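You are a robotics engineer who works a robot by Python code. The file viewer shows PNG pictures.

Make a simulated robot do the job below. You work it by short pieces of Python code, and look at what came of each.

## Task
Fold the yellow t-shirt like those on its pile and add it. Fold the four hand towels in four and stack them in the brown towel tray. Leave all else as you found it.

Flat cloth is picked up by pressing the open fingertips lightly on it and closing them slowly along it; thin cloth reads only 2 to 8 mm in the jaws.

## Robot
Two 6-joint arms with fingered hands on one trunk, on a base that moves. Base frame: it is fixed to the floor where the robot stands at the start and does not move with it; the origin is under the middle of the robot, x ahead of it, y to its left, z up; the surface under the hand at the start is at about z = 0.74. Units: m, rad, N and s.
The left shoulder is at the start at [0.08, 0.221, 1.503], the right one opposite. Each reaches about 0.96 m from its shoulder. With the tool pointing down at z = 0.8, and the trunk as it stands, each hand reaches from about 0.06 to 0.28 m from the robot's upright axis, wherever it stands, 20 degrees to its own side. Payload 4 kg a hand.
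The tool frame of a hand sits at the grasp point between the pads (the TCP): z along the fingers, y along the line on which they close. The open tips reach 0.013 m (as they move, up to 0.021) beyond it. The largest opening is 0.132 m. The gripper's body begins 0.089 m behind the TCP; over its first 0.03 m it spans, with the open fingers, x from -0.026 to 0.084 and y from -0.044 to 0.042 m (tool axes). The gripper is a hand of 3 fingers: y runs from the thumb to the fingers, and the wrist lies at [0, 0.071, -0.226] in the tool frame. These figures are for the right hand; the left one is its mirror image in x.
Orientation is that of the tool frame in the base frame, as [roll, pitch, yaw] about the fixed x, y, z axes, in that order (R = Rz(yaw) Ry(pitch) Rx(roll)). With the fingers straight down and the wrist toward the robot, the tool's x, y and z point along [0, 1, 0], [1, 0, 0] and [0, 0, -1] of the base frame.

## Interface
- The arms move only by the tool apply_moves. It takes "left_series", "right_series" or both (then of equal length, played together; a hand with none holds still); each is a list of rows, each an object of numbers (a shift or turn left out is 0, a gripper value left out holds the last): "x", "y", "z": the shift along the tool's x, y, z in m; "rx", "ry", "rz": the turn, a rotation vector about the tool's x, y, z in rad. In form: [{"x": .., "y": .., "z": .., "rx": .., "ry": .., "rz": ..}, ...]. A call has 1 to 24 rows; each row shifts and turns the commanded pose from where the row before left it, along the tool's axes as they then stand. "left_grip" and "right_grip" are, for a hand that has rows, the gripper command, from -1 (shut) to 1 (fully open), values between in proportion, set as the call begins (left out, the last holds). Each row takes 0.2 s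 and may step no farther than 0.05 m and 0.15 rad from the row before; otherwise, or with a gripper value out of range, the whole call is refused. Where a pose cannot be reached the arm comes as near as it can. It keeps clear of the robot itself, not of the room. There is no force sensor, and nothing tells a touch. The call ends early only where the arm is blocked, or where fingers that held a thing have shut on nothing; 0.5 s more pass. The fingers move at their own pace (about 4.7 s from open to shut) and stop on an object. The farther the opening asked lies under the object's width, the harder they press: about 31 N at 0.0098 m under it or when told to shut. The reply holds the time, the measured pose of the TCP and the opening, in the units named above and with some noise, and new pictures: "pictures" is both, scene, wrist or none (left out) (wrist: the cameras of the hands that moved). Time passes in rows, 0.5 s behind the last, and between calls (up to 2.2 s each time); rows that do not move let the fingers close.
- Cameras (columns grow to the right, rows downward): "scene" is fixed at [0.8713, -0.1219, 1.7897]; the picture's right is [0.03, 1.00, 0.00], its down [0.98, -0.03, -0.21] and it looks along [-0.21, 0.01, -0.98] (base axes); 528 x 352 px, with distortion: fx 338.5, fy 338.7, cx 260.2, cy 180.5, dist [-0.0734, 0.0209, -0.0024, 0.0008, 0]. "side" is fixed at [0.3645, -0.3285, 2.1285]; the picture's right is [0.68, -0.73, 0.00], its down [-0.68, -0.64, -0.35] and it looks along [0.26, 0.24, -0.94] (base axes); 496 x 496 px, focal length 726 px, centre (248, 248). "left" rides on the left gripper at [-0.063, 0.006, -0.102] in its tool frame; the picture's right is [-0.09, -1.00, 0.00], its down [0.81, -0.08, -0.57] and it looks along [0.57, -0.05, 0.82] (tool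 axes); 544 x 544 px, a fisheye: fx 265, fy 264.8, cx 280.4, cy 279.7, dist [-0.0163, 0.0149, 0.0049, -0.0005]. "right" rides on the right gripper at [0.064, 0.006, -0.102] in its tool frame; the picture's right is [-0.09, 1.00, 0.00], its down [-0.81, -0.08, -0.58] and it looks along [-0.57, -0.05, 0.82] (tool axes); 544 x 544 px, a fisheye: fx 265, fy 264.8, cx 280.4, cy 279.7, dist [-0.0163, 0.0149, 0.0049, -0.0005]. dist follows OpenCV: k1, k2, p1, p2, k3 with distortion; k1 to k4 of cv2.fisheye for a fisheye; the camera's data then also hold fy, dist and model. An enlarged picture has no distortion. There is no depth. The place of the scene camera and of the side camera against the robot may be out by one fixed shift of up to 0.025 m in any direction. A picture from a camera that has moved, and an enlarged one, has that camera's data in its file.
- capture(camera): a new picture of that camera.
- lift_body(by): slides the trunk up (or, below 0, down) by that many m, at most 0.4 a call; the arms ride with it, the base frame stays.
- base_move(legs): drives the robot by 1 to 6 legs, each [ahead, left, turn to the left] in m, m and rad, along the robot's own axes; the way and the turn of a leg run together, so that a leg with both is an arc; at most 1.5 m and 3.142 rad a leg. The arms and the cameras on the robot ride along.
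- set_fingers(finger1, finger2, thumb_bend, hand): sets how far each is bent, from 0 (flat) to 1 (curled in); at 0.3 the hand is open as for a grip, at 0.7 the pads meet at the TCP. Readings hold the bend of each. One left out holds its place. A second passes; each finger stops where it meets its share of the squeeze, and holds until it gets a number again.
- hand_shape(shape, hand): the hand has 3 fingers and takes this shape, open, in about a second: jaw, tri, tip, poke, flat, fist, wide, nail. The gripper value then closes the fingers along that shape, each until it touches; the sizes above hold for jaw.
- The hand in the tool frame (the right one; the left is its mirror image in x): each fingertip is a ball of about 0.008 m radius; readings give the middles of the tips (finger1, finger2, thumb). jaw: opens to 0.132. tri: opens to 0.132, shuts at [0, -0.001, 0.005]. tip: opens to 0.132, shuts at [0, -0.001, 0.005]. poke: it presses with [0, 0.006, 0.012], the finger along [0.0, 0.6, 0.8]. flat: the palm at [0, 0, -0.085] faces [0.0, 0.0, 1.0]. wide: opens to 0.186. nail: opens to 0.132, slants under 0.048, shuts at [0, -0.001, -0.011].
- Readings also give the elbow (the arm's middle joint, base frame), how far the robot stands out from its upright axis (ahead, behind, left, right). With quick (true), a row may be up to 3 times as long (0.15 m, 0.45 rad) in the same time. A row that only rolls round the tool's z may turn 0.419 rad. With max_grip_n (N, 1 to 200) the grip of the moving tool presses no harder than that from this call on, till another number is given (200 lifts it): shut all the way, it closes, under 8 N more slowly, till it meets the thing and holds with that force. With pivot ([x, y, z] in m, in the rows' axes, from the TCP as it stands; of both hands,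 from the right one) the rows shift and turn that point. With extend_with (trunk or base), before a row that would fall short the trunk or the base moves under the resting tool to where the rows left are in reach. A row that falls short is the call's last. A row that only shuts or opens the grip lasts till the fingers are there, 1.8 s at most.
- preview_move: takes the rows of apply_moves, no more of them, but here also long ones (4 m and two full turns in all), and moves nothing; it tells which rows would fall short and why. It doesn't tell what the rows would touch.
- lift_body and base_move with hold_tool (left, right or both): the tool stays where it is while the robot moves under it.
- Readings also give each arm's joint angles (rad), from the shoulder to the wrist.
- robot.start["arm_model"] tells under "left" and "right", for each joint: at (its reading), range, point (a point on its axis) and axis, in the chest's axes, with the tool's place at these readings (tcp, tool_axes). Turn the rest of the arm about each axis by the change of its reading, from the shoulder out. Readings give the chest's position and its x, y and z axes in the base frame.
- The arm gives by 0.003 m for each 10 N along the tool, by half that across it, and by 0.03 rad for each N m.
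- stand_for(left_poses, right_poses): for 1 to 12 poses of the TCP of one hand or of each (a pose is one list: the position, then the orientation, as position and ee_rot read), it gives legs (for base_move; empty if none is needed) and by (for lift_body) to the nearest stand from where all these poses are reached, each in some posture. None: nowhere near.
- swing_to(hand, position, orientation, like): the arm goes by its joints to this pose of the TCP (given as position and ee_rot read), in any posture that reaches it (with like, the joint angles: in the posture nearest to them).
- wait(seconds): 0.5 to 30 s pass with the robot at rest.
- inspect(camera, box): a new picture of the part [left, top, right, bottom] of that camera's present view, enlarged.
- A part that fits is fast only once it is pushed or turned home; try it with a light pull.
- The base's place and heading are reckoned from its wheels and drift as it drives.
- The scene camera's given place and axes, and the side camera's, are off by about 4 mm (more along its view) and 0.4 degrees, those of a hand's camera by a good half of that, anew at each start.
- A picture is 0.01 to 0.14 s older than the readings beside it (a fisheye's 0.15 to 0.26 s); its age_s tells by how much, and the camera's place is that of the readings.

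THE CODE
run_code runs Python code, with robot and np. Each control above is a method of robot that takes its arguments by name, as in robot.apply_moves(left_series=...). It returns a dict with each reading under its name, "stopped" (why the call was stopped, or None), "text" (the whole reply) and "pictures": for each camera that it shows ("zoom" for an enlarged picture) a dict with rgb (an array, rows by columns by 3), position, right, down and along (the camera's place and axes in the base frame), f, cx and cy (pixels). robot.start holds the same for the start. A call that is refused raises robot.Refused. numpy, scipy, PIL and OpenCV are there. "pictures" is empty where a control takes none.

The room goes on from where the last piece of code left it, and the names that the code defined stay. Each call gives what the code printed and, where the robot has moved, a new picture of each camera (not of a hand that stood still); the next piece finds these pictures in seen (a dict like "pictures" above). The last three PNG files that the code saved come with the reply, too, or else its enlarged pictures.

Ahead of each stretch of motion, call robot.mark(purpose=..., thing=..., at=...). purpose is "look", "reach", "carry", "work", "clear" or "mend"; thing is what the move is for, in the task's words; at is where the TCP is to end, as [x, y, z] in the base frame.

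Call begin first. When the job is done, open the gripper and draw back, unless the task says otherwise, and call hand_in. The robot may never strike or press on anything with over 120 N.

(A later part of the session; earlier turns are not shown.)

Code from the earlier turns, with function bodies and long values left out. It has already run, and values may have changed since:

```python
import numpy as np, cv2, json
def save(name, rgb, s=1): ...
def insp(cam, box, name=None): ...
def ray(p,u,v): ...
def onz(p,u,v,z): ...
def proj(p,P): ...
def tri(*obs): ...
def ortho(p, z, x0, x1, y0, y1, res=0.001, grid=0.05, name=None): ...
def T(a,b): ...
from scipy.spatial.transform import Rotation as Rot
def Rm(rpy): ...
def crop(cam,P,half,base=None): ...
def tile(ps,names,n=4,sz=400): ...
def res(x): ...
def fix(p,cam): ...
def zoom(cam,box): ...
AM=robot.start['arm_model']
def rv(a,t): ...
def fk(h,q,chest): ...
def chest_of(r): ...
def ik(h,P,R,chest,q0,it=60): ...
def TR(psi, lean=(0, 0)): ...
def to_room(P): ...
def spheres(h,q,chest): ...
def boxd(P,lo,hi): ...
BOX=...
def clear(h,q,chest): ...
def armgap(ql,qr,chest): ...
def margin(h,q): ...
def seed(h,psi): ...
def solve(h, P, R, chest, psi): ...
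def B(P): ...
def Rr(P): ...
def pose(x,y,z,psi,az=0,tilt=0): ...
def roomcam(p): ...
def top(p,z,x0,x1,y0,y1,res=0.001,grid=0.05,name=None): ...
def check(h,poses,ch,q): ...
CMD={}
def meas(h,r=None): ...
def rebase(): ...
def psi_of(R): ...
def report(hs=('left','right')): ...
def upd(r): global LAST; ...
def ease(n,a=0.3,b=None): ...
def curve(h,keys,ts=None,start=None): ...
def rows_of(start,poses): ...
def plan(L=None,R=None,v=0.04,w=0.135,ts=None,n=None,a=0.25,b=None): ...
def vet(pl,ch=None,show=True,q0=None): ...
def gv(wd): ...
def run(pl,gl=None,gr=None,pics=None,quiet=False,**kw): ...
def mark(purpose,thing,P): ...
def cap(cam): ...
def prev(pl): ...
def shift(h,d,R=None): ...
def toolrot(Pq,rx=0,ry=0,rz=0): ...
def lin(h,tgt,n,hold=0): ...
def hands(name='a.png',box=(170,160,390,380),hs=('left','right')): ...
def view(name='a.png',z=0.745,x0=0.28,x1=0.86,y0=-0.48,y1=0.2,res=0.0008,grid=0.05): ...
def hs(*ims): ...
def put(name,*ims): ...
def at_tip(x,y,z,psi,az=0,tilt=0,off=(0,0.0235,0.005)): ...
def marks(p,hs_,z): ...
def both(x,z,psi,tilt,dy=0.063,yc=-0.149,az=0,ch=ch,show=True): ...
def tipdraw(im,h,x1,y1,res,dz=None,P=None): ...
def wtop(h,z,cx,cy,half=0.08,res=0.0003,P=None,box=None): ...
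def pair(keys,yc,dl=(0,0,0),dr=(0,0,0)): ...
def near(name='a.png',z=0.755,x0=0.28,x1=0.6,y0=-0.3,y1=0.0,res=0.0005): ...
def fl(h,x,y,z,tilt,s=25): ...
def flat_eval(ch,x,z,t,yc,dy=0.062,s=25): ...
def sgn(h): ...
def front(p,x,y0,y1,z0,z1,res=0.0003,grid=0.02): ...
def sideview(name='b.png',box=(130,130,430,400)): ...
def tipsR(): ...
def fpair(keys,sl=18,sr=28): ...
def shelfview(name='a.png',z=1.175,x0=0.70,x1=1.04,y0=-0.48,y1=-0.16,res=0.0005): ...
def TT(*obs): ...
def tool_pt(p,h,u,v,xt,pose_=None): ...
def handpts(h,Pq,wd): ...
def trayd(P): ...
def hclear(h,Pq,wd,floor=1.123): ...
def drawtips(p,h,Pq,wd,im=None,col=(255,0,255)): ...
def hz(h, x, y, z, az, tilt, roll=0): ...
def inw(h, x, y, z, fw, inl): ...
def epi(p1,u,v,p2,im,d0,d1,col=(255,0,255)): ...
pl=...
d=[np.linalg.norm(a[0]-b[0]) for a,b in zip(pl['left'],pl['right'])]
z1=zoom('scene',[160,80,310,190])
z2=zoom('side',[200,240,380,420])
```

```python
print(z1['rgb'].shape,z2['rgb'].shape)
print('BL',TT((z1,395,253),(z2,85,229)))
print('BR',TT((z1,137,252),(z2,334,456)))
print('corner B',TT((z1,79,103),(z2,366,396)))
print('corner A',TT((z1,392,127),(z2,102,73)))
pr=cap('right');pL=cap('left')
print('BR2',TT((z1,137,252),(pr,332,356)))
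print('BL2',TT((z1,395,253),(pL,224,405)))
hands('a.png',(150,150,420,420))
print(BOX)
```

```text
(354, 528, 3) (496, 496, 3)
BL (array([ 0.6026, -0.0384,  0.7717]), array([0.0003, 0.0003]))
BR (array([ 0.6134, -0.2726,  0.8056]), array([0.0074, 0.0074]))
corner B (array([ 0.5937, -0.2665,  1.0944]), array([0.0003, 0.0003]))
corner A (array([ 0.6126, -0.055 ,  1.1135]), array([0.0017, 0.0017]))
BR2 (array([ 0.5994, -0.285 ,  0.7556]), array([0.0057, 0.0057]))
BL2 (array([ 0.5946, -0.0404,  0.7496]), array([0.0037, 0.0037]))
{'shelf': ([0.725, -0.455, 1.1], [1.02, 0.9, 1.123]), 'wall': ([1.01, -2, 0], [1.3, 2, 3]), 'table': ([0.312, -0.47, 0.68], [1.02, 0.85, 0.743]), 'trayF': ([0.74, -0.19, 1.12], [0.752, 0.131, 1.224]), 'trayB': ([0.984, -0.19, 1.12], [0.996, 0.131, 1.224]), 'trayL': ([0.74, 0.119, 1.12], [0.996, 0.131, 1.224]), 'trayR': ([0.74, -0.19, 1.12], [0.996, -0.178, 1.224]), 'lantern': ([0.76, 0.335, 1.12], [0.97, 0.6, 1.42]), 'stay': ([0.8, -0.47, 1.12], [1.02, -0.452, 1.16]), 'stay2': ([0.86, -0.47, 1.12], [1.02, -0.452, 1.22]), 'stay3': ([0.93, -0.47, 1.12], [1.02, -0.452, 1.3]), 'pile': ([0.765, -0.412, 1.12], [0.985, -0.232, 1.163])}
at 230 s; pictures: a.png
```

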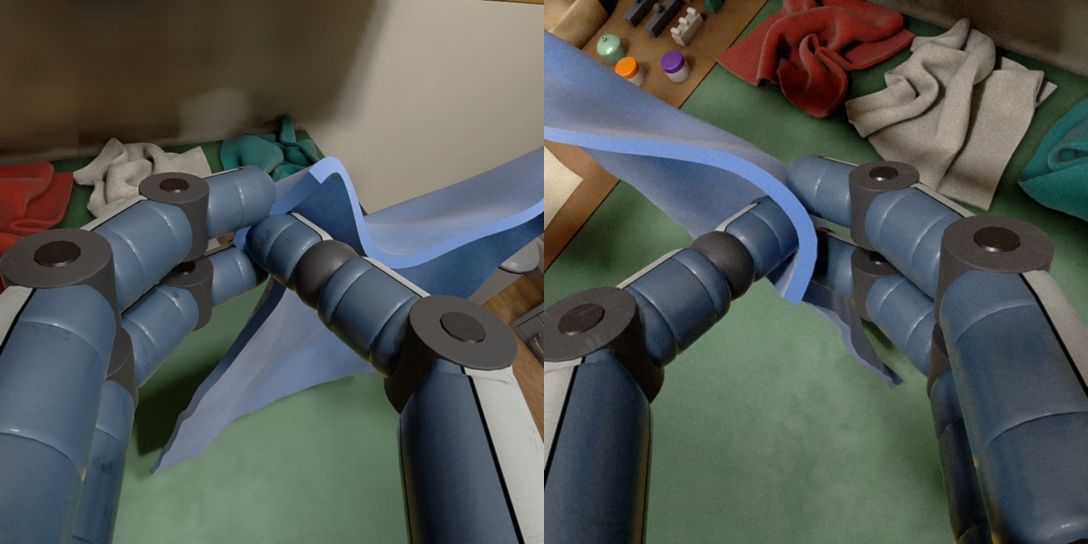

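```python
yl,yr=-0.048,-0.258
Lk=[inw('left',0.603,yl,1.06,68,32),inw('left',0.53,yl,0.98,64,31),inw('left',0.445,yl,0.905,52,30)]
Rk=[inw('right',0.603,yr,1.068,62,30),inw('right',0.53,yr,0.99,62,31),inw('right',0.445,yr,0.915,52,30)]
print((Rot.from_matrix(CMD['right'][1]).inv()*Rot.from_matrix(Rk[0][1])).magnitude())
pl=plan(L=Lk,R=Rk,v=0.025)
q=vet(pl);prev(pl)
```

```text
0.3224054468660654
left N 22 maxerr 0.000@4 margin 0.34@21 clear 0.124 shelf @0 q [ 0.32 -0.44  2.08  1.36 -1.67  0.68]
right N 22 maxerr 0.000@18 margin 0.15@0 clear 0.108 shelf @0 q [ 0.26 -0.54  2.16  1.36 -1.52  0.7 ]
armgap 0.191@21
left hand would fall short: row 18, 19, 20, 21 (row 18: the arm would meet the robot's body; short by 0.006 m and 0.017 rad; the last pose is in reach with the trunk moved by -0.15 m; with extend_with the robot looks for a place from which the rows are in reach)
right hand would fall short: row 19, 20, 21 (row 19: the arm would meet the robot's body; short by 0.011 m and 0.017 rad; the last pose is in reach with the trunk moved by 0.15 m; with extend_with the robot looks for a place from which the rows are in reach)
left fingertips at the last pose, as now bent (base frame): [[0.455, -0.07, 0.909], [0.441, -0.071, 0.89], [0.443, -0.077, 0.903]]
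right fingertips at the last pose, as now bent (base frame): [[0.445, -0.28, 0.919], [0.43, -0.279, 0.901], [0.431, -0.269, 0.915]]
at 230 s; pictures: scene, side
```

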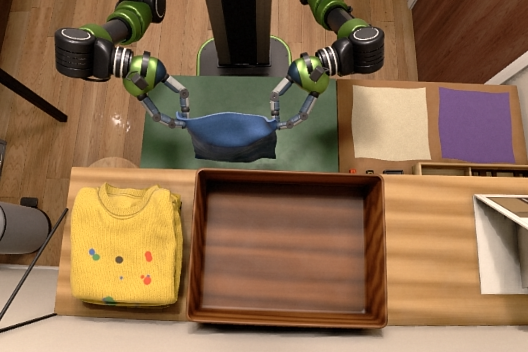

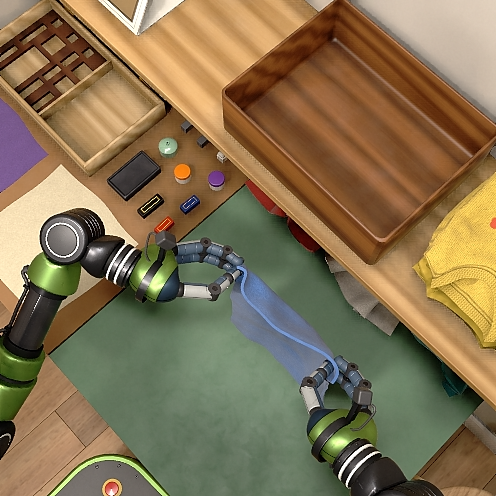

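```python
Lk=[inw('left',0.608,yl,1.06,66,32),inw('left',0.54,yl,0.98,58,31),inw('left',0.465,yl,0.905,40,31)]
Rk=[inw('right',0.608,yr,1.068,62,30),inw('right',0.54,yr,0.99,58,31),inw('right',0.465,yr,0.915,40,31)]
pl=plan(L=Lk,R=Rk,v=0.025)
q=vet(pl);prev(pl)
```

```text
left N 21 maxerr 0.000@5 margin 0.30@20 clear 0.124 shelf @0 q [ 0.26 -0.32  2.06  1.33 -1.71  0.98]
right N 21 maxerr 0.000@17 margin 0.15@0 clear 0.108 shelf @0 q [ 0.23 -0.41  2.15  1.32 -1.58  1.02]
armgap 0.193@20
every row is in reach
left fingertips at the last pose, as now bent (base frame): [[0.476, -0.071, 0.907], [0.458, -0.072, 0.891], [0.463, -0.078, 0.903]]
right fingertips at the last pose, as now bent (base frame): [[0.465, -0.281, 0.917], [0.447, -0.279, 0.902], [0.451, -0.27, 0.916]]
at 230 s; pictures: scene, side
```

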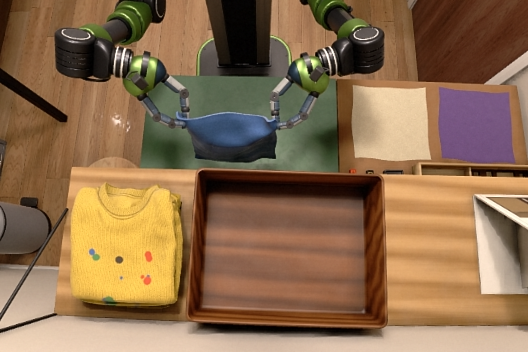

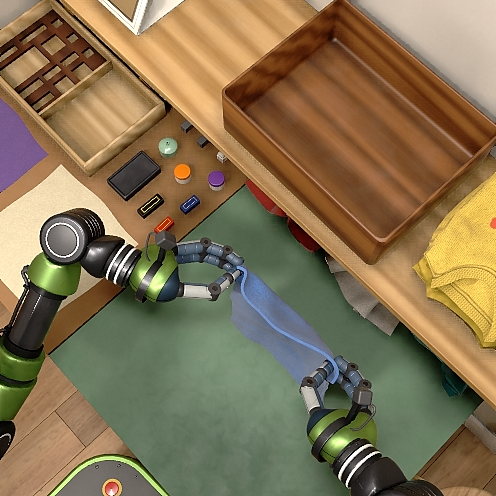

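```python
mark('work','blue hand towel',Lk[-1])
r=run(pl)
zs,zc=near('a.png',0.746,0.38,0.70,-0.34,0.04,0.0006)
```

```text
left [ 0.4654 -0.0483  0.9044] psi 69 err mm [ 0.4 -0.3 -0.6] rot [-0.003 -0.004  0.005] w 0.0 [0.71, 0.72, 0.7] tipz [0.9076 0.892  0.904 ]
right [ 0.4648 -0.2577  0.9144] psi -69 err mm [-0.2  0.3 -0.6] rot [-0.004  0.    -0.002] w 0.0 [0.71, 0.72, 0.7] tipz [0.9167 0.9015 0.9154]
t 235.0 chest [0.0411, -0.18, 1.3732] stopped None
at 235 s; pictures: scene, right, left, side, a.png
```

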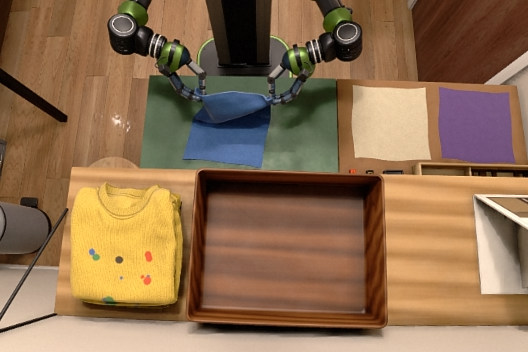

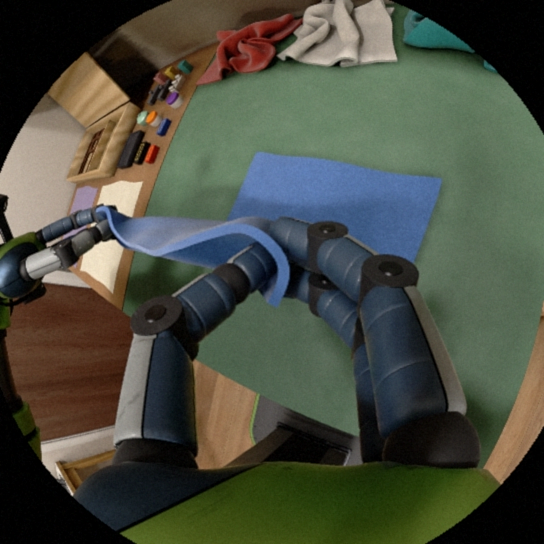

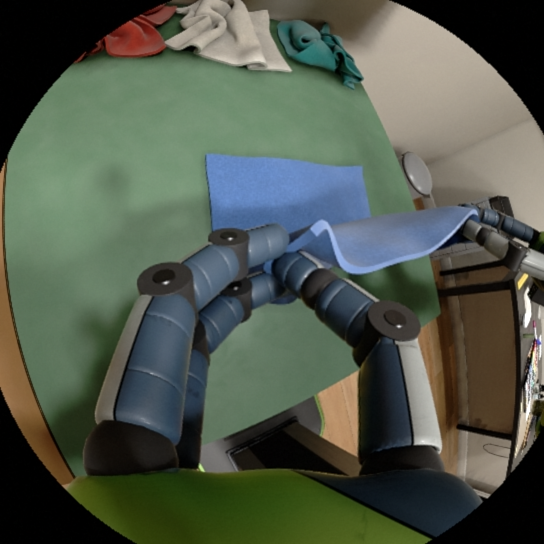

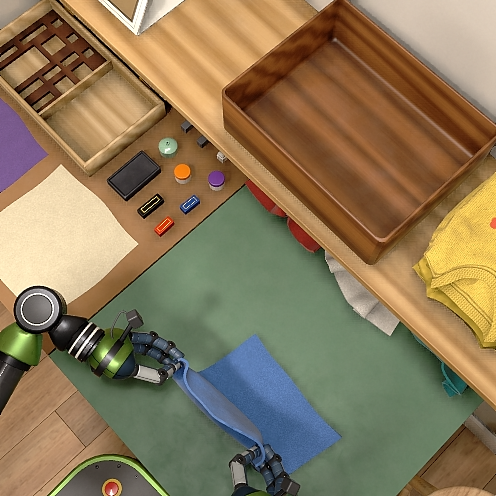

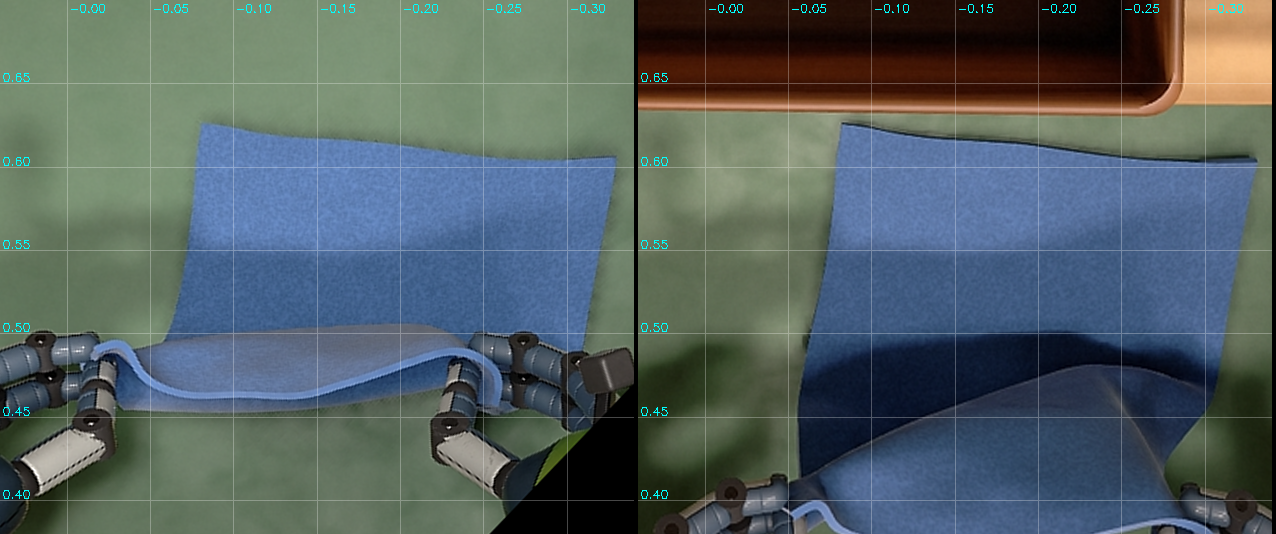

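```python
def yawp(p,deg): return (p[0],rv([0,0,1],np.radians(deg))@p[1])
Lk=[yawp(inw('left',0.535,-0.069,0.868,24,33),-3),yawp(inw('left',0.58,-0.084,0.815,10,36),-5),yawp(inw('left',0.597,-0.089,0.783,3,38),-6)]
Rk=[yawp(inw('right',0.528,-0.281,0.875,24,33),-3),yawp(inw('right',0.572,-0.297,0.818,10,36),-5),yawp(inw('right',0.588,-0.303,0.783,3,38),-6)]
pl=plan(L=Lk,R=Rk,v=0.025)
q=vet(pl);prev(pl)
for h,k in(('left',Lk),('right',Rk)): print(hclear(h,k[-1],0.006,0.742),hclear(h,k[-1],0.03,0.742))
```

```text
left N 11 maxerr 0.000@8 margin 0.29@7 clear 0.046 table @10 q [ 0.06  0.39  0.92  1.31 -1.71  1.22]
right N 11 maxerr 0.000@0 margin 0.35@7 clear 0.046 table @10 q [ 0.29  0.18  1.22  1.34 -1.65  1.33]
armgap 0.194@0
every row is in reach
left fingertips at the last pose, as now bent (base frame): [[0.605, -0.121, 0.776], [0.581, -0.118, 0.776], [0.592, -0.125, 0.782]]
right fingertips at the last pose, as now bent (base frame): [[0.585, -0.333, 0.776], [0.561, -0.328, 0.776], [0.574, -0.322, 0.785]]
{'tray': 0.0543, 'floor': 0.0217} {'tray': 0.0543, 'floor': 0.0143}
{'tray': 0.181, 'floor': 0.0217} {'tray': 0.1755, 'floor': 0.0143}
at 235 s; pictures: scene, side
```

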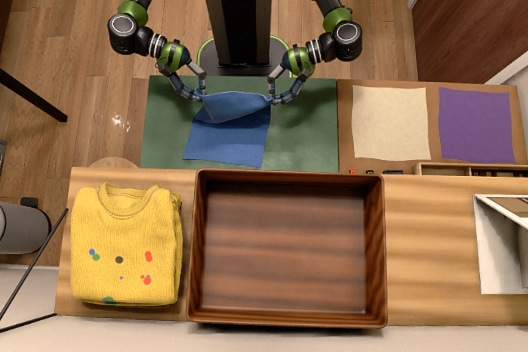

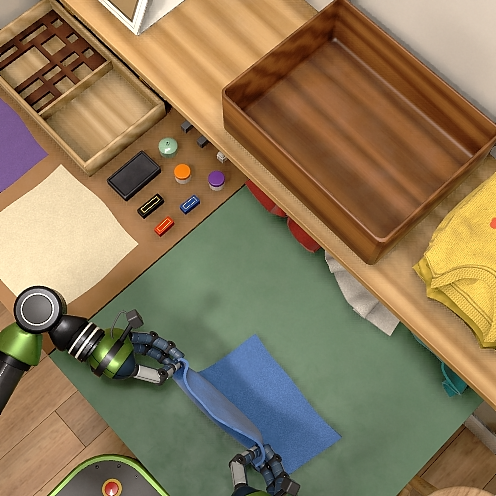

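```python
mark('work','blue hand towel',Lk[-1])
pl=plan(L=Lk,R=Rk,v=0.02)
r=run(pl)
zs,zc=near('a.png',0.75,0.38,0.70,-0.38,0.0,0.0006)
hands('b.png',(130,130,430,430))
```

```text
left [ 0.5991 -0.0889  0.7818] psi 82 err mm [ 2.1  0.1 -1.2] rot [ 0.002 -0.005  0.003] w 0.0 [0.71, 0.72, 0.7] tipz [0.7766 0.7751 0.7814]
right [ 0.5882 -0.3023  0.783 ] psi -94 err mm [0.2 0.7 0. ] rot [-0.006 -0.004 -0.003] w 0.0 [0.71, 0.72, 0.71] tipz [0.7765 0.7767 0.7849]
t 238.4 chest [0.0436, -0.1802, 1.3731] stopped None
at 238 s; pictures: scene, right, left, side, a.png, b.png
```

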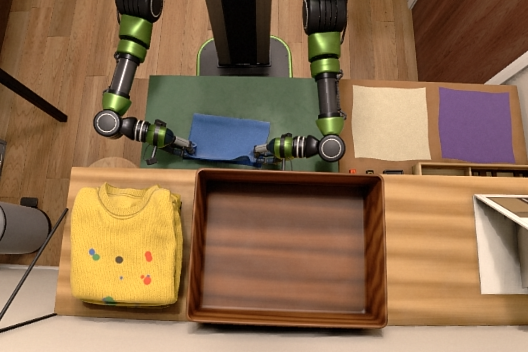

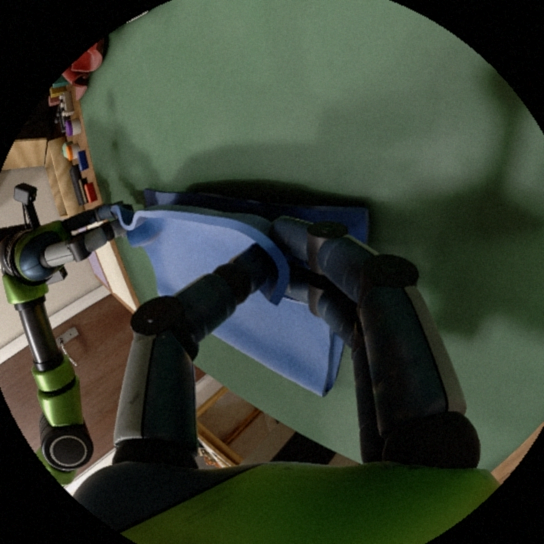

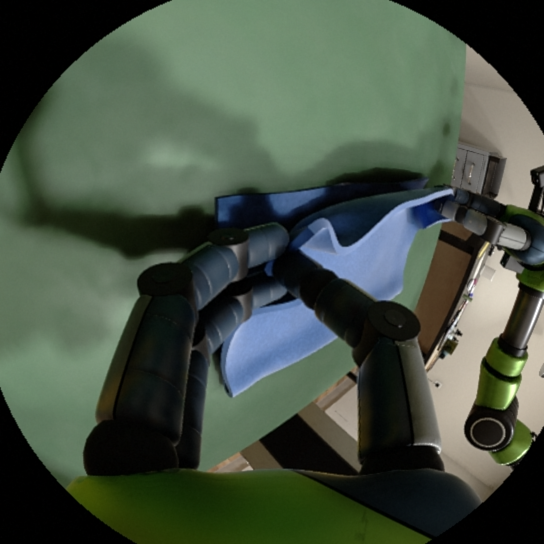

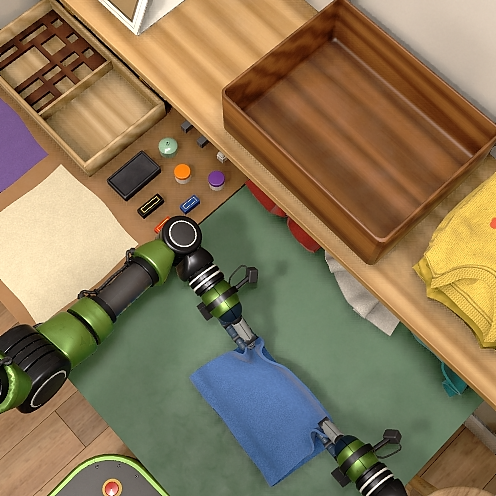

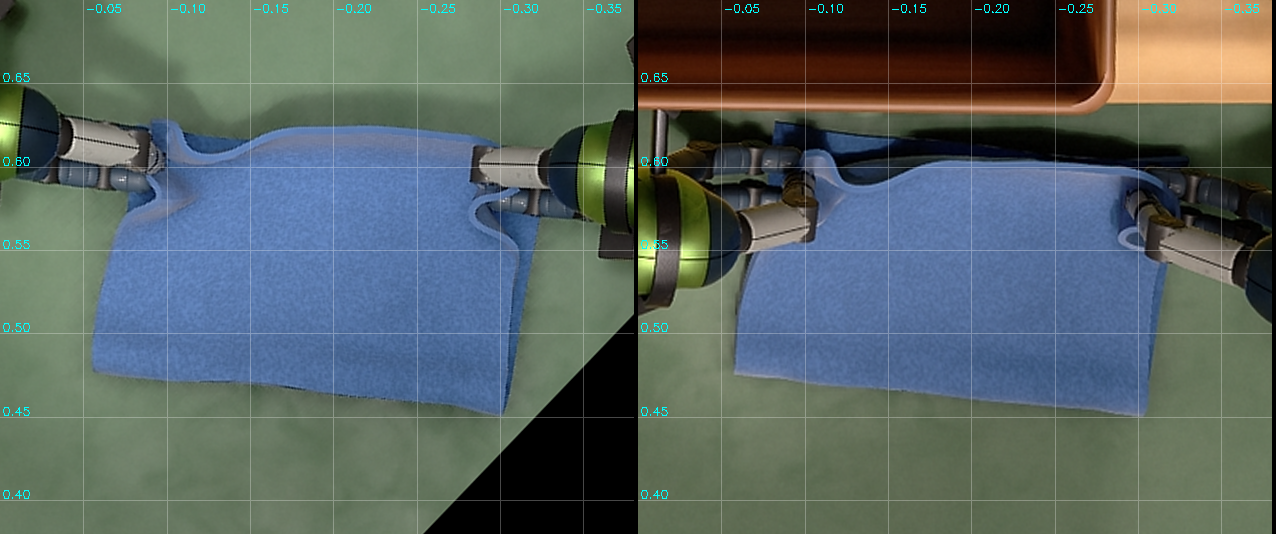

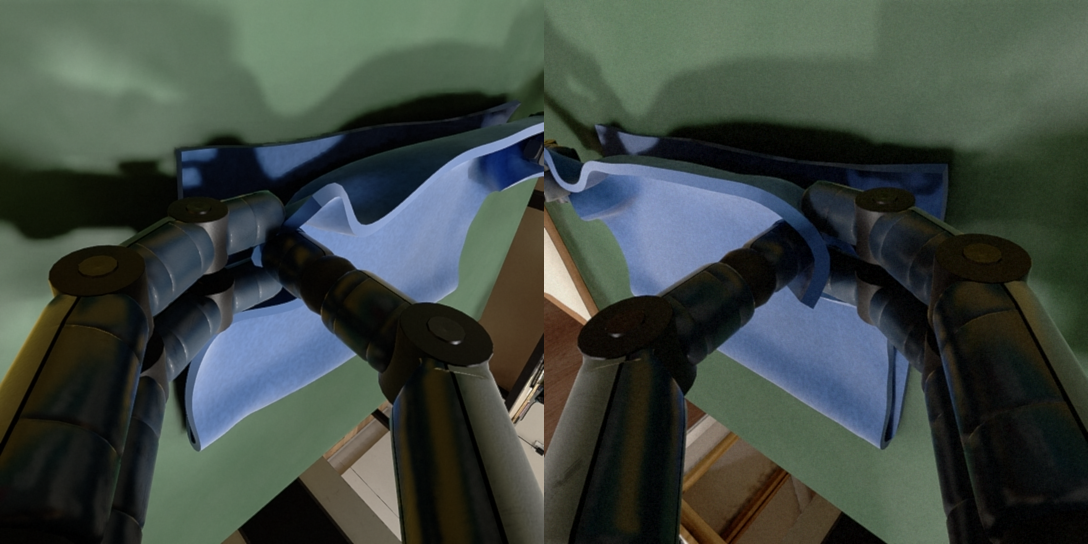

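```python
report()
a=insp('left',(340,160,520,340));b=insp('right',(70,160,250,340))
put('a.png',a['rgb'],b['rgb'])
z1=zoom('scene',[170,100,290,175]);z2=zoom('side',[180,320,350,490])
put('b.png',z1['rgb'],z2['rgb'])
```

```text
left [ 0.5991 -0.0889  0.7818] psi 82 err mm [ 2.1  0.1 -1.2] rot [ 0.002 -0.005  0.003] w 0.0 [0.71, 0.72, 0.7] tipz [0.7766 0.7751 0.7814]
right [ 0.5882 -0.3023  0.783 ] psi -94 err mm [0.2 0.7 0. ] rot [-0.006 -0.004 -0.003] w 0.0 [0.71, 0.72, 0.71] tipz [0.7765 0.7767 0.7849]
t 238.4 chest [0.0436, -0.1802, 1.3731] stopped None
at 238 s; pictures: a.png, b.png
```

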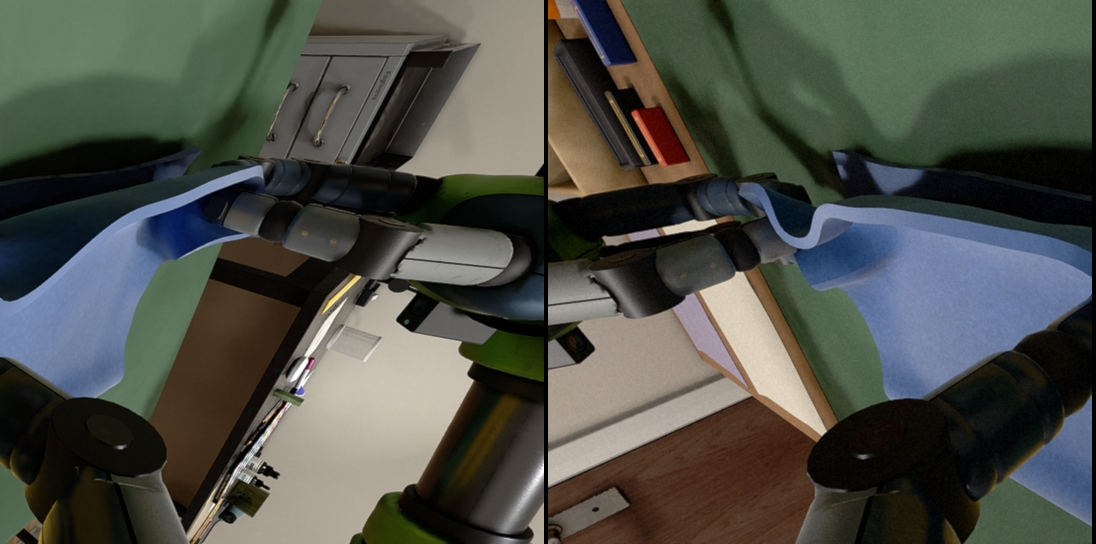

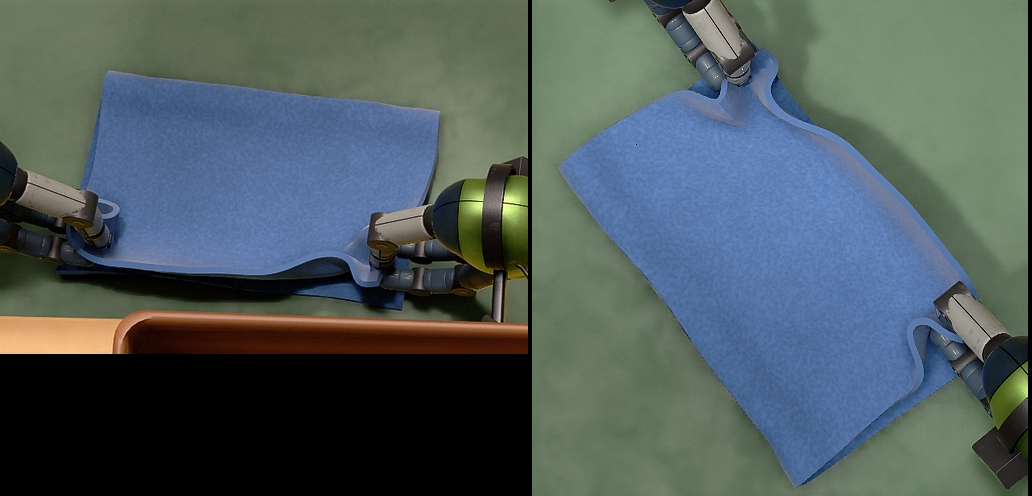

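```python
Lk=[yawp(inw('left',0.55,-0.082,0.84,14,35),-6),yawp(inw('left',0.495,-0.074,0.878,25,32),-6),yawp(inw('left',0.447,-0.066,0.885,32,31),-6)]
Rk=[yawp(inw('right',0.535,-0.296,0.845,14,35),-6),yawp(inw('right',0.478,-0.288,0.885,25,32),-6),yawp(inw('right',0.427,-0.28,0.893,32,31),-6)]
pl=plan(L=Lk,R=Rk,v=0.025)
q=vet(pl)
rp=prev(pl)
```

```text
left N 12 maxerr 0.000@11 margin 0.22@11 clear 0.049 table @0 q [ 0.21 -0.28  2.01  1.32 -1.79  1.09]
right N 12 maxerr 0.000@11 margin 0.34@3 clear 0.049 table @0 q [ 0.33 -0.51  2.19  1.29 -1.6   1.09]
armgap 0.198@11
right hand would fall short: row 10, 11, 12 (row 10: the arm would meet the robot's body; short by 0.017 m and 0.035 rad; the last pose is in reach with the trunk moved by 0.2 m; with extend_with the robot looks for a place from which the rows are in reach)
left fingertips at the last pose, as now bent (base frame): [[0.458, -0.09, 0.885], [0.437, -0.089, 0.873], [0.444, -0.095, 0.883]]
right fingertips at the last pose, as now bent (base frame): [[0.426, -0.302, 0.893], [0.406, -0.299, 0.881], [0.414, -0.291, 0.893]]
at 238 s; pictures: scene, side
```

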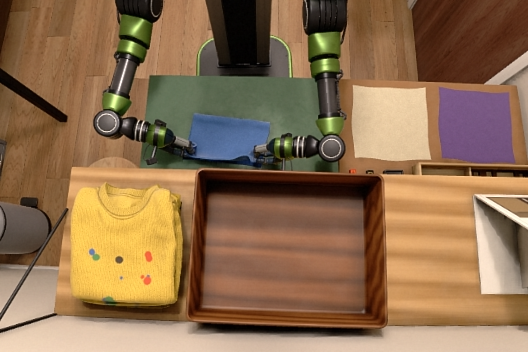

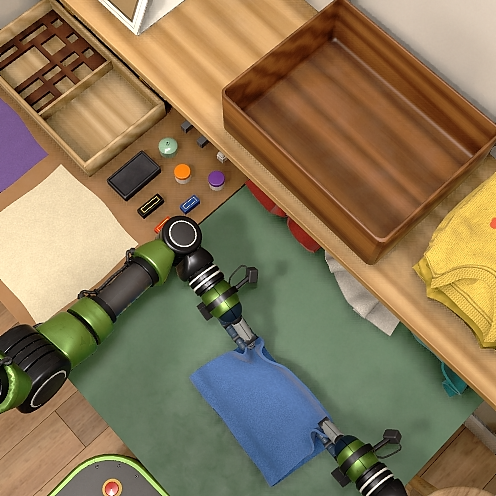

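```python
Lk=[yawp(inw('left',0.55,-0.082,0.84,11,36),-5),yawp(inw('left',0.495,-0.074,0.878,17,35),-4),yawp(inw('left',0.449,-0.066,0.885,20,34),-3)]
Rk=[yawp(inw('right',0.535,-0.296,0.845,11,36),-5),yawp(inw('right',0.48,-0.288,0.885,17,35),-4),yawp(inw('right',0.432,-0.28,0.893,20,34),-3)]
pl=plan(L=Lk,R=Rk,v=0.025)
q=vet(pl)
rp=prev(pl)
```

```text
left N 12 maxerr 0.000@11 margin 0.20@11 clear 0.049 table @0 q [ 0.2  -0.21  1.97  1.34 -1.81  1.34]
right N 12 maxerr 0.000@11 margin 0.26@11 clear 0.049 table @0 q [ 0.34 -0.37  2.11  1.33 -1.75  1.34]
armgap 0.204@11
every row is in reach
left fingertips at the last pose, as now bent (base frame): [[0.46, -0.09, 0.882], [0.437, -0.089, 0.875], [0.446, -0.095, 0.884]]
right fingertips at the last pose, as now bent (base frame): [[0.431, -0.302, 0.89], [0.409, -0.299, 0.883], [0.418, -0.291, 0.894]]
at 238 s; pictures: scene, side
```

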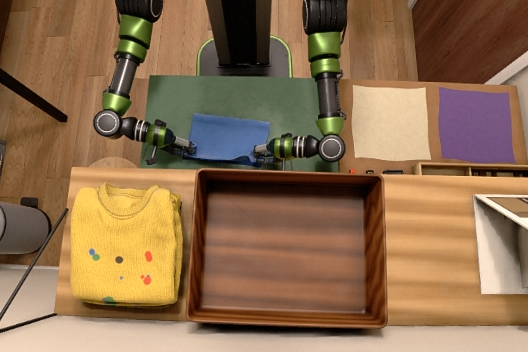

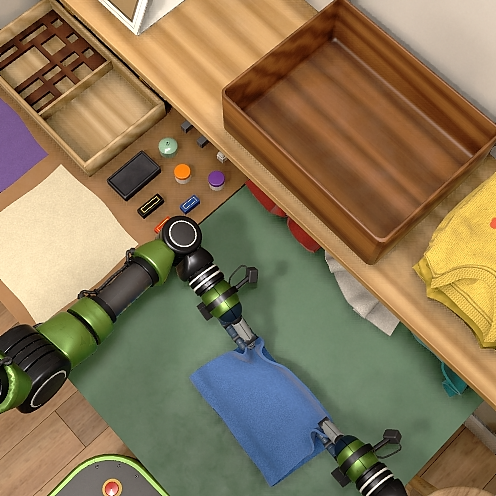

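```python
mark('mend','blue hand towel',Lk[-1])
r=run(pl)
zs,zc=near('a.png',0.746,0.36,0.68,-0.38,0.0,0.0006)
```

```text
left [ 0.4503 -0.0665  0.8842] psi 74 err mm [ 1.3 -0.5 -0.8] rot [-0.007  0.003  0.   ] w 0.0 [0.71, 0.72, 0.7] tipz [0.8827 0.8744 0.8837]
right [ 0.4327 -0.2794  0.8931] psi -80 err mm [0.7 0.6 0.1] rot [0.003 0.002 0.002] w 0.0 [0.71, 0.72, 0.71] tipz [0.8904 0.8838 0.8944]
t 241.2 chest [0.0412, -0.18, 1.3731] stopped None
at 241 s; pictures: scene, right, left, side, a.png
```

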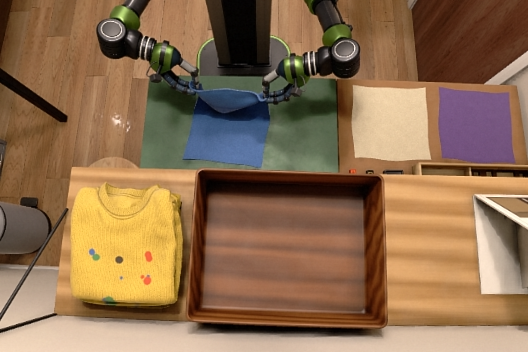

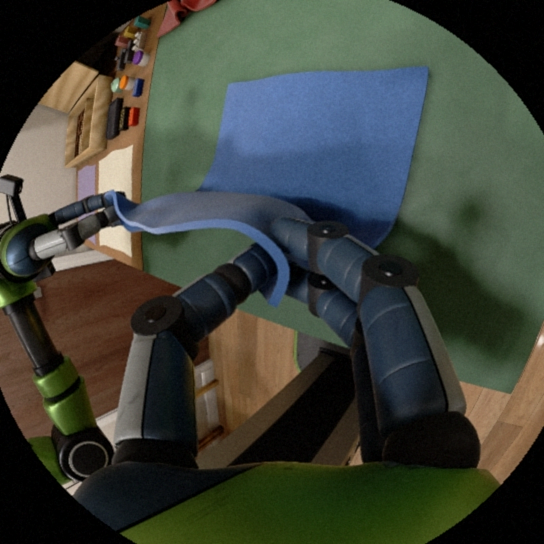

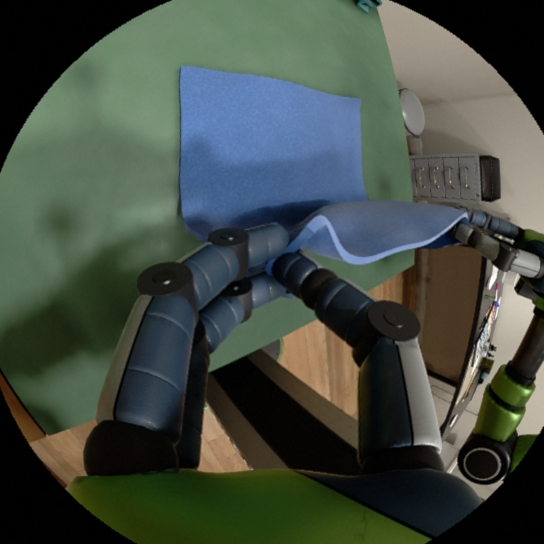

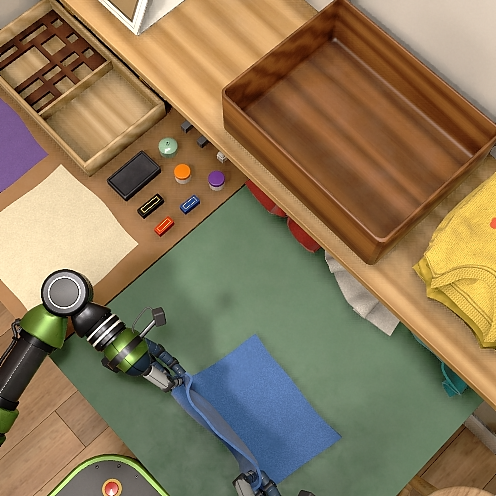

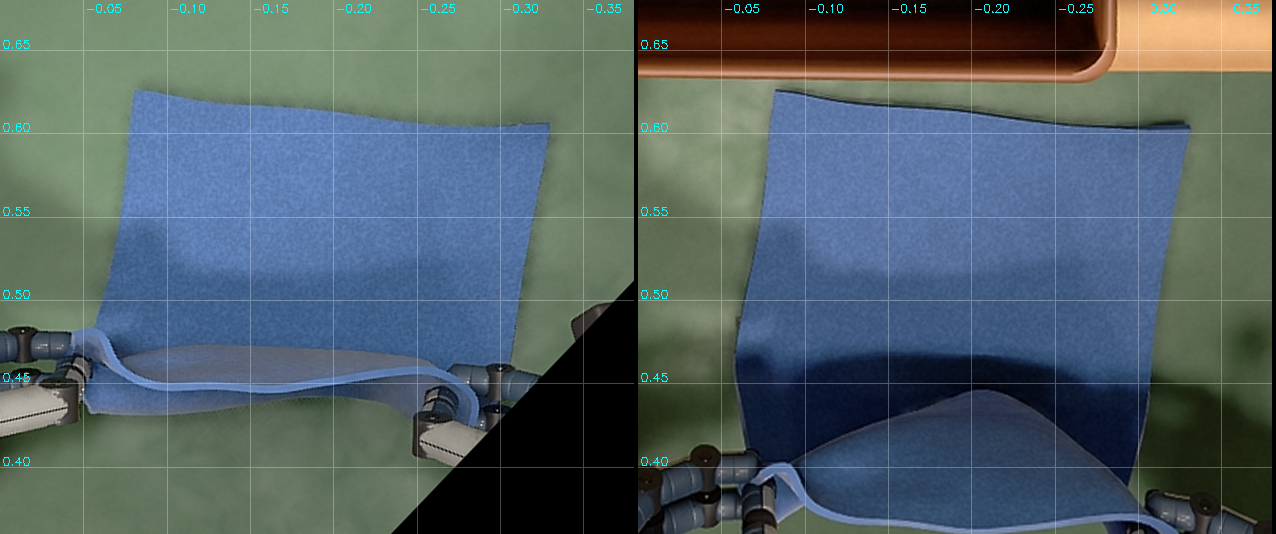

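```python
Lk=[yawp(inw('left',0.515,-0.076,0.835,12,36),-4),yawp(inw('left',0.565,-0.083,0.797,6,39),-5),yawp(inw('left',0.594,-0.087,0.777,3,41),-6)]
Rk=[yawp(inw('right',0.50,-0.291,0.84,12,36),-4),yawp(inw('right',0.553,-0.299,0.799,6,39),-5),yawp(inw('right',0.584,-0.304,0.777,3,41),-6)]
pl=plan(L=Lk,R=Rk,v=0.02)
q=vet(pl)
for h,k in(('left',Lk),('right',Rk)): print(hclear(h,k[-1],0.006,0.742),hclear(h,k[-1],0.03,0.742))
mark('work','blue hand towel',Lk[-1])
r=run(pl)
zs,zc=near('a.png',0.75,0.38,0.70,-0.38,0.0,0.0006)
hands('b.png',(130,130,430,430))
```

```text
left N 13 maxerr 0.000@12 margin 0.20@0 clear 0.037 table @12 q [ 0.08  0.42  0.83  1.34 -1.73  1.16]
right N 13 maxerr 0.000@1 margin 0.26@0 clear 0.037 table @12 q [ 0.31  0.19  1.16  1.39 -1.67  1.27]
armgap 0.205@0
{'tray': 0.0567, 'floor': 0.0154} {'tray': 0.0567, 'floor': 0.0075}
{'tray': 0.1853, 'floor': 0.0154} {'tray': 0.1798, 'floor': 0.0075}
left [ 0.595  -0.0874  0.7759] psi 82 err mm [ 1.  -0.4 -1.1] rot [ 0.003 -0.006  0.007] w 0.0 [0.71, 0.72, 0.7] tipz [0.7707 0.7693 0.7759]
right [ 0.5842 -0.3036  0.7768] psi -93 err mm [ 0.2  0.4 -0.2] rot [-0.007 -0.003  0.   ] w 0.0 [0.71, 0.72, 0.71] tipz [0.7703 0.7706 0.7806]
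t 244.7 chest [0.0435, -0.1802, 1.3731] stopped None
at 245 s; pictures: scene, right, left, side, a.png, b.png
```

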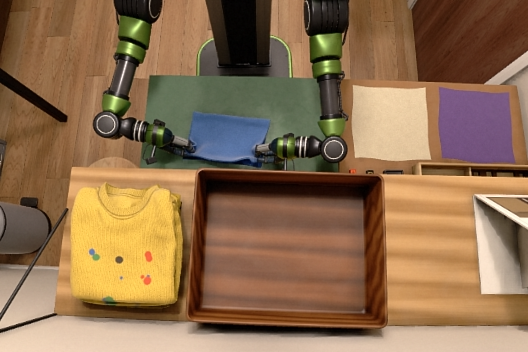

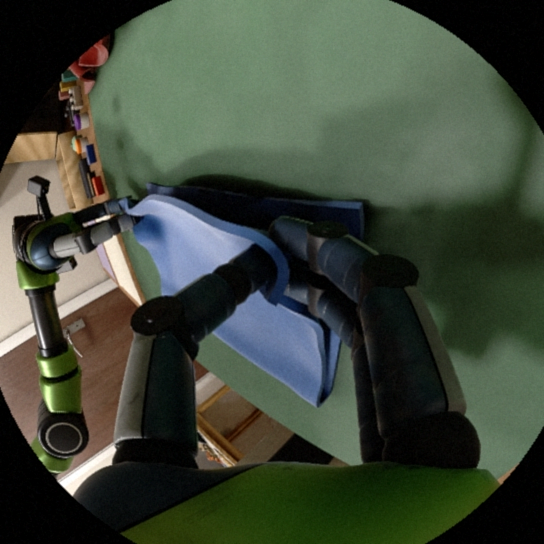

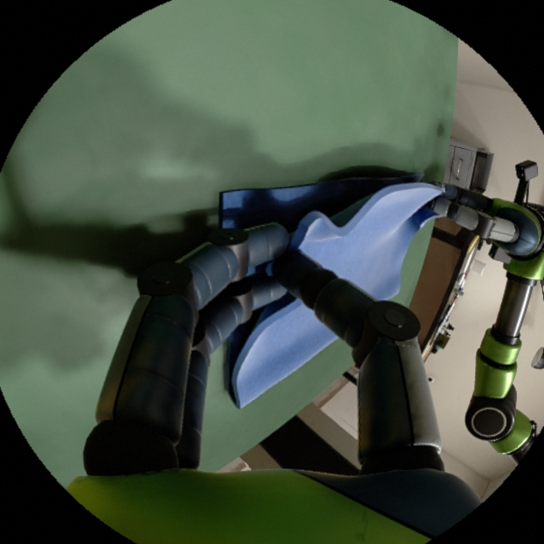

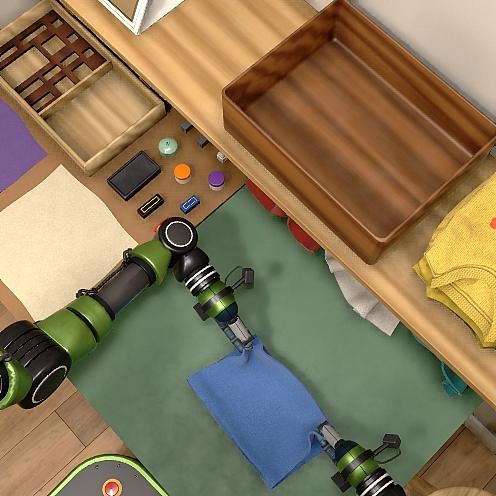

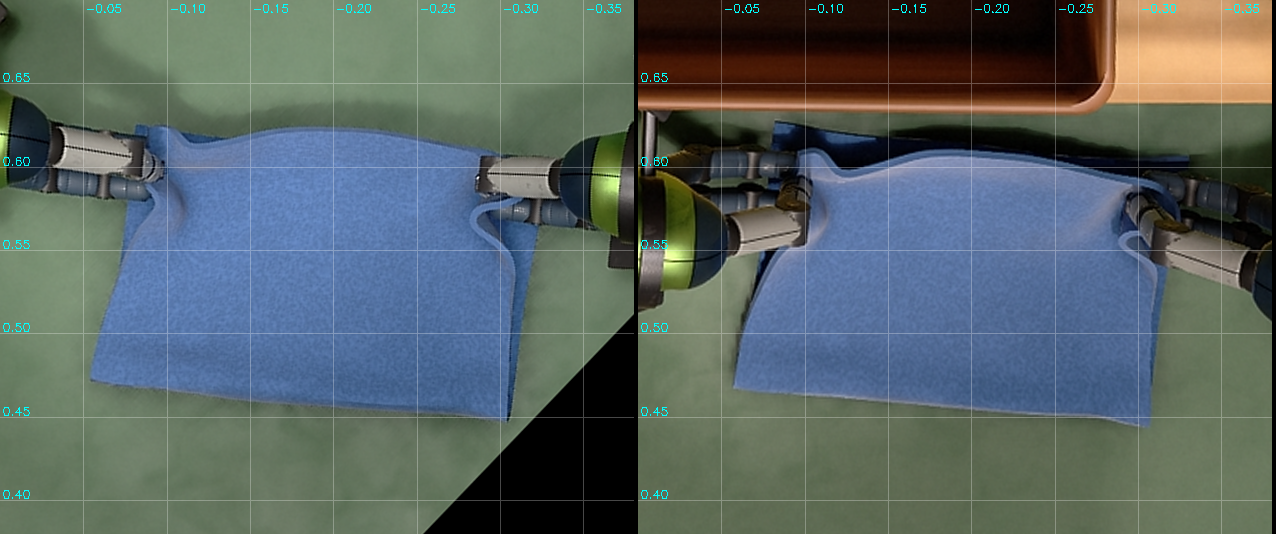

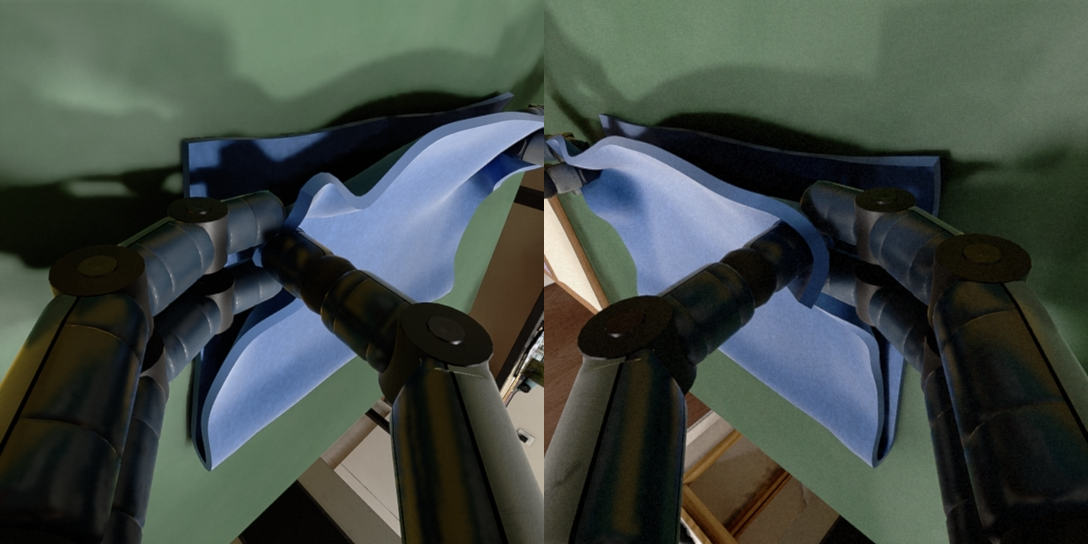

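```python
def chs(bx,H,by=-0.18): return (np.array([bx,by,H]),np.eye(3))
def ev(h,Pq,psi,ch):
    q,e=solve(h,*Pq,ch,psi);return e,margin(h,q),clear(h,q,ch),q
for bx in(0.043,0.10):
  for H in(1.373,1.45,1.52,1.58):
    ch=chs(bx,H);out=[]
    for nm,Pq,psi in [('side hi',pose(0.86,-0.08,1.29,90,-90,15),90),('side rim',pose(0.74,-0.08,1.38,90,-90,15),90),('side lo',pose(0.86,0.0,1.16,90,-90,35),90),('side top',pose(0.86,0.0,1.21,90,-90,40),90),
                      ('fw hi',pose(0.95,-0.03,1.29,0,0,35),0),('fw rim',pose(0.74,-0.03,1.38,0,0,40),0),('fw lo',pose(0.85,-0.03,1.16,0,0,25),0),('fw top',pose(0.85,-0.03,1.21,0,0,40),0)]:
        e,m,c,q=ev('left',Pq,psi,ch);out.append('%s e%.3f m%.2f'%(nm,e,m))
    print(bx,H,' | '.join(out))
```

```text
0.043 1.373 side hi e0.036 m0.00 | side rim e0.007 m0.00 | side lo e0.041 m0.22 | side top e0.041 m0.21 | fw hi e0.050 m0.00 | fw rim e0.449 m0.00 | fw lo e0.067 m0.00 | fw top e0.095 m0.00
0.043 1.45 side hi e0.023 m0.26 | side rim e0.000 m0.00 | side lo e0.051 m0.25 | side top e0.049 m0.22 | fw hi e0.048 m0.05 | fw rim e0.375 m0.00 | fw lo e0.017 m0.00 | fw top e0.046 m0.00
0.043 1.52 side hi e0.026 m0.34 | side rim e0.000 m0.04 | side lo e0.067 m0.27 | side top e0.061 m0.24 | fw hi e0.046 m0.14 | fw rim e0.294 m0.00 | fw lo e0.000 m0.15 | fw top e0.000 m0.01
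0.043 1.58 side hi e0.030 m0.38 | side rim e0.000 m0.08 | side lo e0.084 m0.15 | side top e0.077 m0.26 | fw hi e0.050 m0.00 | fw rim e0.226 m0.00 | fw lo e0.015 m0.13 | fw top e0.000 m0.14
0.1 1.373 side hi e0.000 m0.14 | side rim e0.033 m0.00 | side lo e0.000 m0.19 | side top e0.000 m0.19 | fw hi e0.003 m0.02 | fw rim e0.426 m0.00 | fw lo e0.197 m0.00 | fw top e0.181 m0.00
0.1 1.45 side hi e0.000 m0.17 | side rim e0.024 m0.00 | side lo e0.000 m0.24 | side top e0.000 m0.21 | fw hi e0.002 m0.00 | fw rim e0.427 m0.00 | fw lo e0.132 m0.00 | fw top e0.118 m0.00
0.1 1.52 side hi e0.000 m0.22 | side rim e0.011 m0.00 | side lo e0.012 m0.26 | side top e0.006 m0.07 | fw hi e0.000 m0.07 | fw rim e0.449 m0.00 | fw lo e0.067 m0.00 | fw top e0.057 m0.00
0.1 1.58 side hi e0.000 m0.29 | side rim e0.000 m0.01 | side lo e0.034 m0.29 | side top e0.024 m0.25 | fw hi e0.000 m0.18 | fw rim e0.320 m0.00 | fw lo e0.009 m0.00 | fw top e0.004 m0.00
at 245 s; pictures: none, as the robot has not moved
```

```python
for bx in(0.09,0.105):
  for H in(1.373,1.42,1.47):
    ch=chs(bx,H);out=[]
    for nm,Pq in [('pin',inw('left',0.54,-0.19,0.757,0,0)),('up1',inw('left',0.58,-0.15,1.0,0,25)),('up2',inw('left',0.62,-0.12,1.25,15,45)),('up3',inw('left',0.66,-0.1,1.37,15,50)),('rim',inw('left',0.74,-0.09,1.38,5,45)),('in',inw('left',0.85,-0.085,1.36,0,35)),
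                      ('hi',inw('left',0.86,-0.08,1.27,0,30)),('lo',inw('left',0.86,0.0,1.16,0,35)),('top',inw('left',0.86,0.0,1.21,0,40))]:
        e,m,c,q=ev('left',Pq,90,ch);out.append('%s e%.3f m%.2f'%(nm,e,m))
    print(bx,H,' | '.join(out))
print(AM['left']['range'])
```

```text
0.09 1.373 pin e0.000 m0.66 | up1 e0.000 m0.27 | up2 e0.000 m0.33 | up3 e0.000 m0.38 | rim e0.000 m0.30 | in e0.000 m0.24 | hi e0.000 m0.24 | lo e0.000 m0.21 | top e0.000 m0.20
0.09 1.42 pin e0.000 m0.77 | up1 e0.000 m0.33 | up2 e0.000 m0.33 | up3 e0.000 m0.37 | rim e0.000 m0.30 | in e0.000 m0.24 | hi e0.000 m0.25 | lo e0.000 m0.25 | top e0.000 m0.21
0.09 1.47 pin e0.000 m0.90 | up1 e0.000 m0.39 | up2 e0.000 m0.33 | up3 e0.000 m0.36 | rim e0.000 m0.30 | in e0.000 m0.25 | hi e0.000 m0.28 | lo e0.009 m0.26 | top e0.004 m0.10
0.105 1.373 pin e0.000 m0.67 | up1 e0.000 m0.27 | up2 e0.000 m0.33 | up3 e0.000 m0.38 | rim e0.000 m0.30 | in e0.000 m0.22 | hi e0.000 m0.21 | lo e0.000 m0.18 | top e0.000 m0.18
0.105 1.42 pin e0.000 m0.78 | up1 e0.000 m0.33 | up2 e0.000 m0.33 | up3 e0.000 m0.37 | rim e0.000 m0.30 | in e0.000 m0.23 | hi e0.000 m0.23 | lo e0.000 m0.21 | top e0.000 m0.19
0.105 1.47 pin e0.000 m0.90 | up1 e0.000 m0.39 | up2 e0.000 m0.33 | up3 e0.000 m0.36 | rim e0.000 m0.29 | in e0.000 m0.24 | hi e0.000 m0.25 | lo e0.000 m0.24 | top e0.000 m0.21
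[[-1.8675, 1.8675], [-1.15192, 2.16421], [0.0, 0.0], [0.03491, 2.56563], [-2.86234, 2.86234], [-2.00713, 2.00713], [-3.00197, 3.00197]]
at 245 s; pictures: none, as the robot has not moved
```

```python
L1=shift('left',[0.001,0.004,0.0]);R1=shift('right',[0.001,-0.004,0.0])
mark('clear','blue hand towel',inw('left',0.53,-0.02,0.90,5,25))
run({'left':lin('left',L1,3,2),'right':lin('right',R1,3,2)},gl=0.028,gr=0.028,quiet=True)
Lk=[shift('left',[0.003,0.028,0.008]),shift('left',[0.0,0.058,0.045]),yawp(inw('left',0.53,-0.02,0.89,5,25),-6)]
Rk=[shift('right',[0.0,-0.028,0.008]),shift('right',[-0.003,-0.058,0.045]),yawp(inw('right',0.53,-0.39,0.90,20,30),-3)]
pl=plan(L=Lk,R=Rk,v=0.022)
q=vet(pl)
r=run(pl)
zs,zc=near('a.png',0.749,0.38,0.70,-0.38,0.0,0.0006)
```

```text
left N 13 maxerr 0.000@1 margin 0.07@12 clear 0.037 table @0 q [ 0.17  0.13  1.72  1.2  -1.94  1.62]
right N 13 maxerr 0.000@11 margin 0.08@12 clear 0.037 table @0 q [ 0.52 -0.03  1.86  1.31 -1.93  1.37]
armgap 0.236@0
left [ 0.531  -0.0202  0.889 ] psi 82 err mm [ 1.  -0.2 -1. ] rot [-0.007  0.001  0.001] w 0.0292 [0.61, 0.61, 0.61] tipz [0.8757 0.875  0.8957]
right [ 0.5303 -0.3898  0.8998] psi -82 err mm [ 0.3  0.2 -0.2] rot [-0.003  0.001 -0.005] w 0.0296 [0.61, 0.61, 0.61] tipz [0.8888 0.8815 0.9066]
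t 249.0 chest [0.0428, -0.1803, 1.3731] stopped None
at 249 s; pictures: scene, right, left, side, a.png
```

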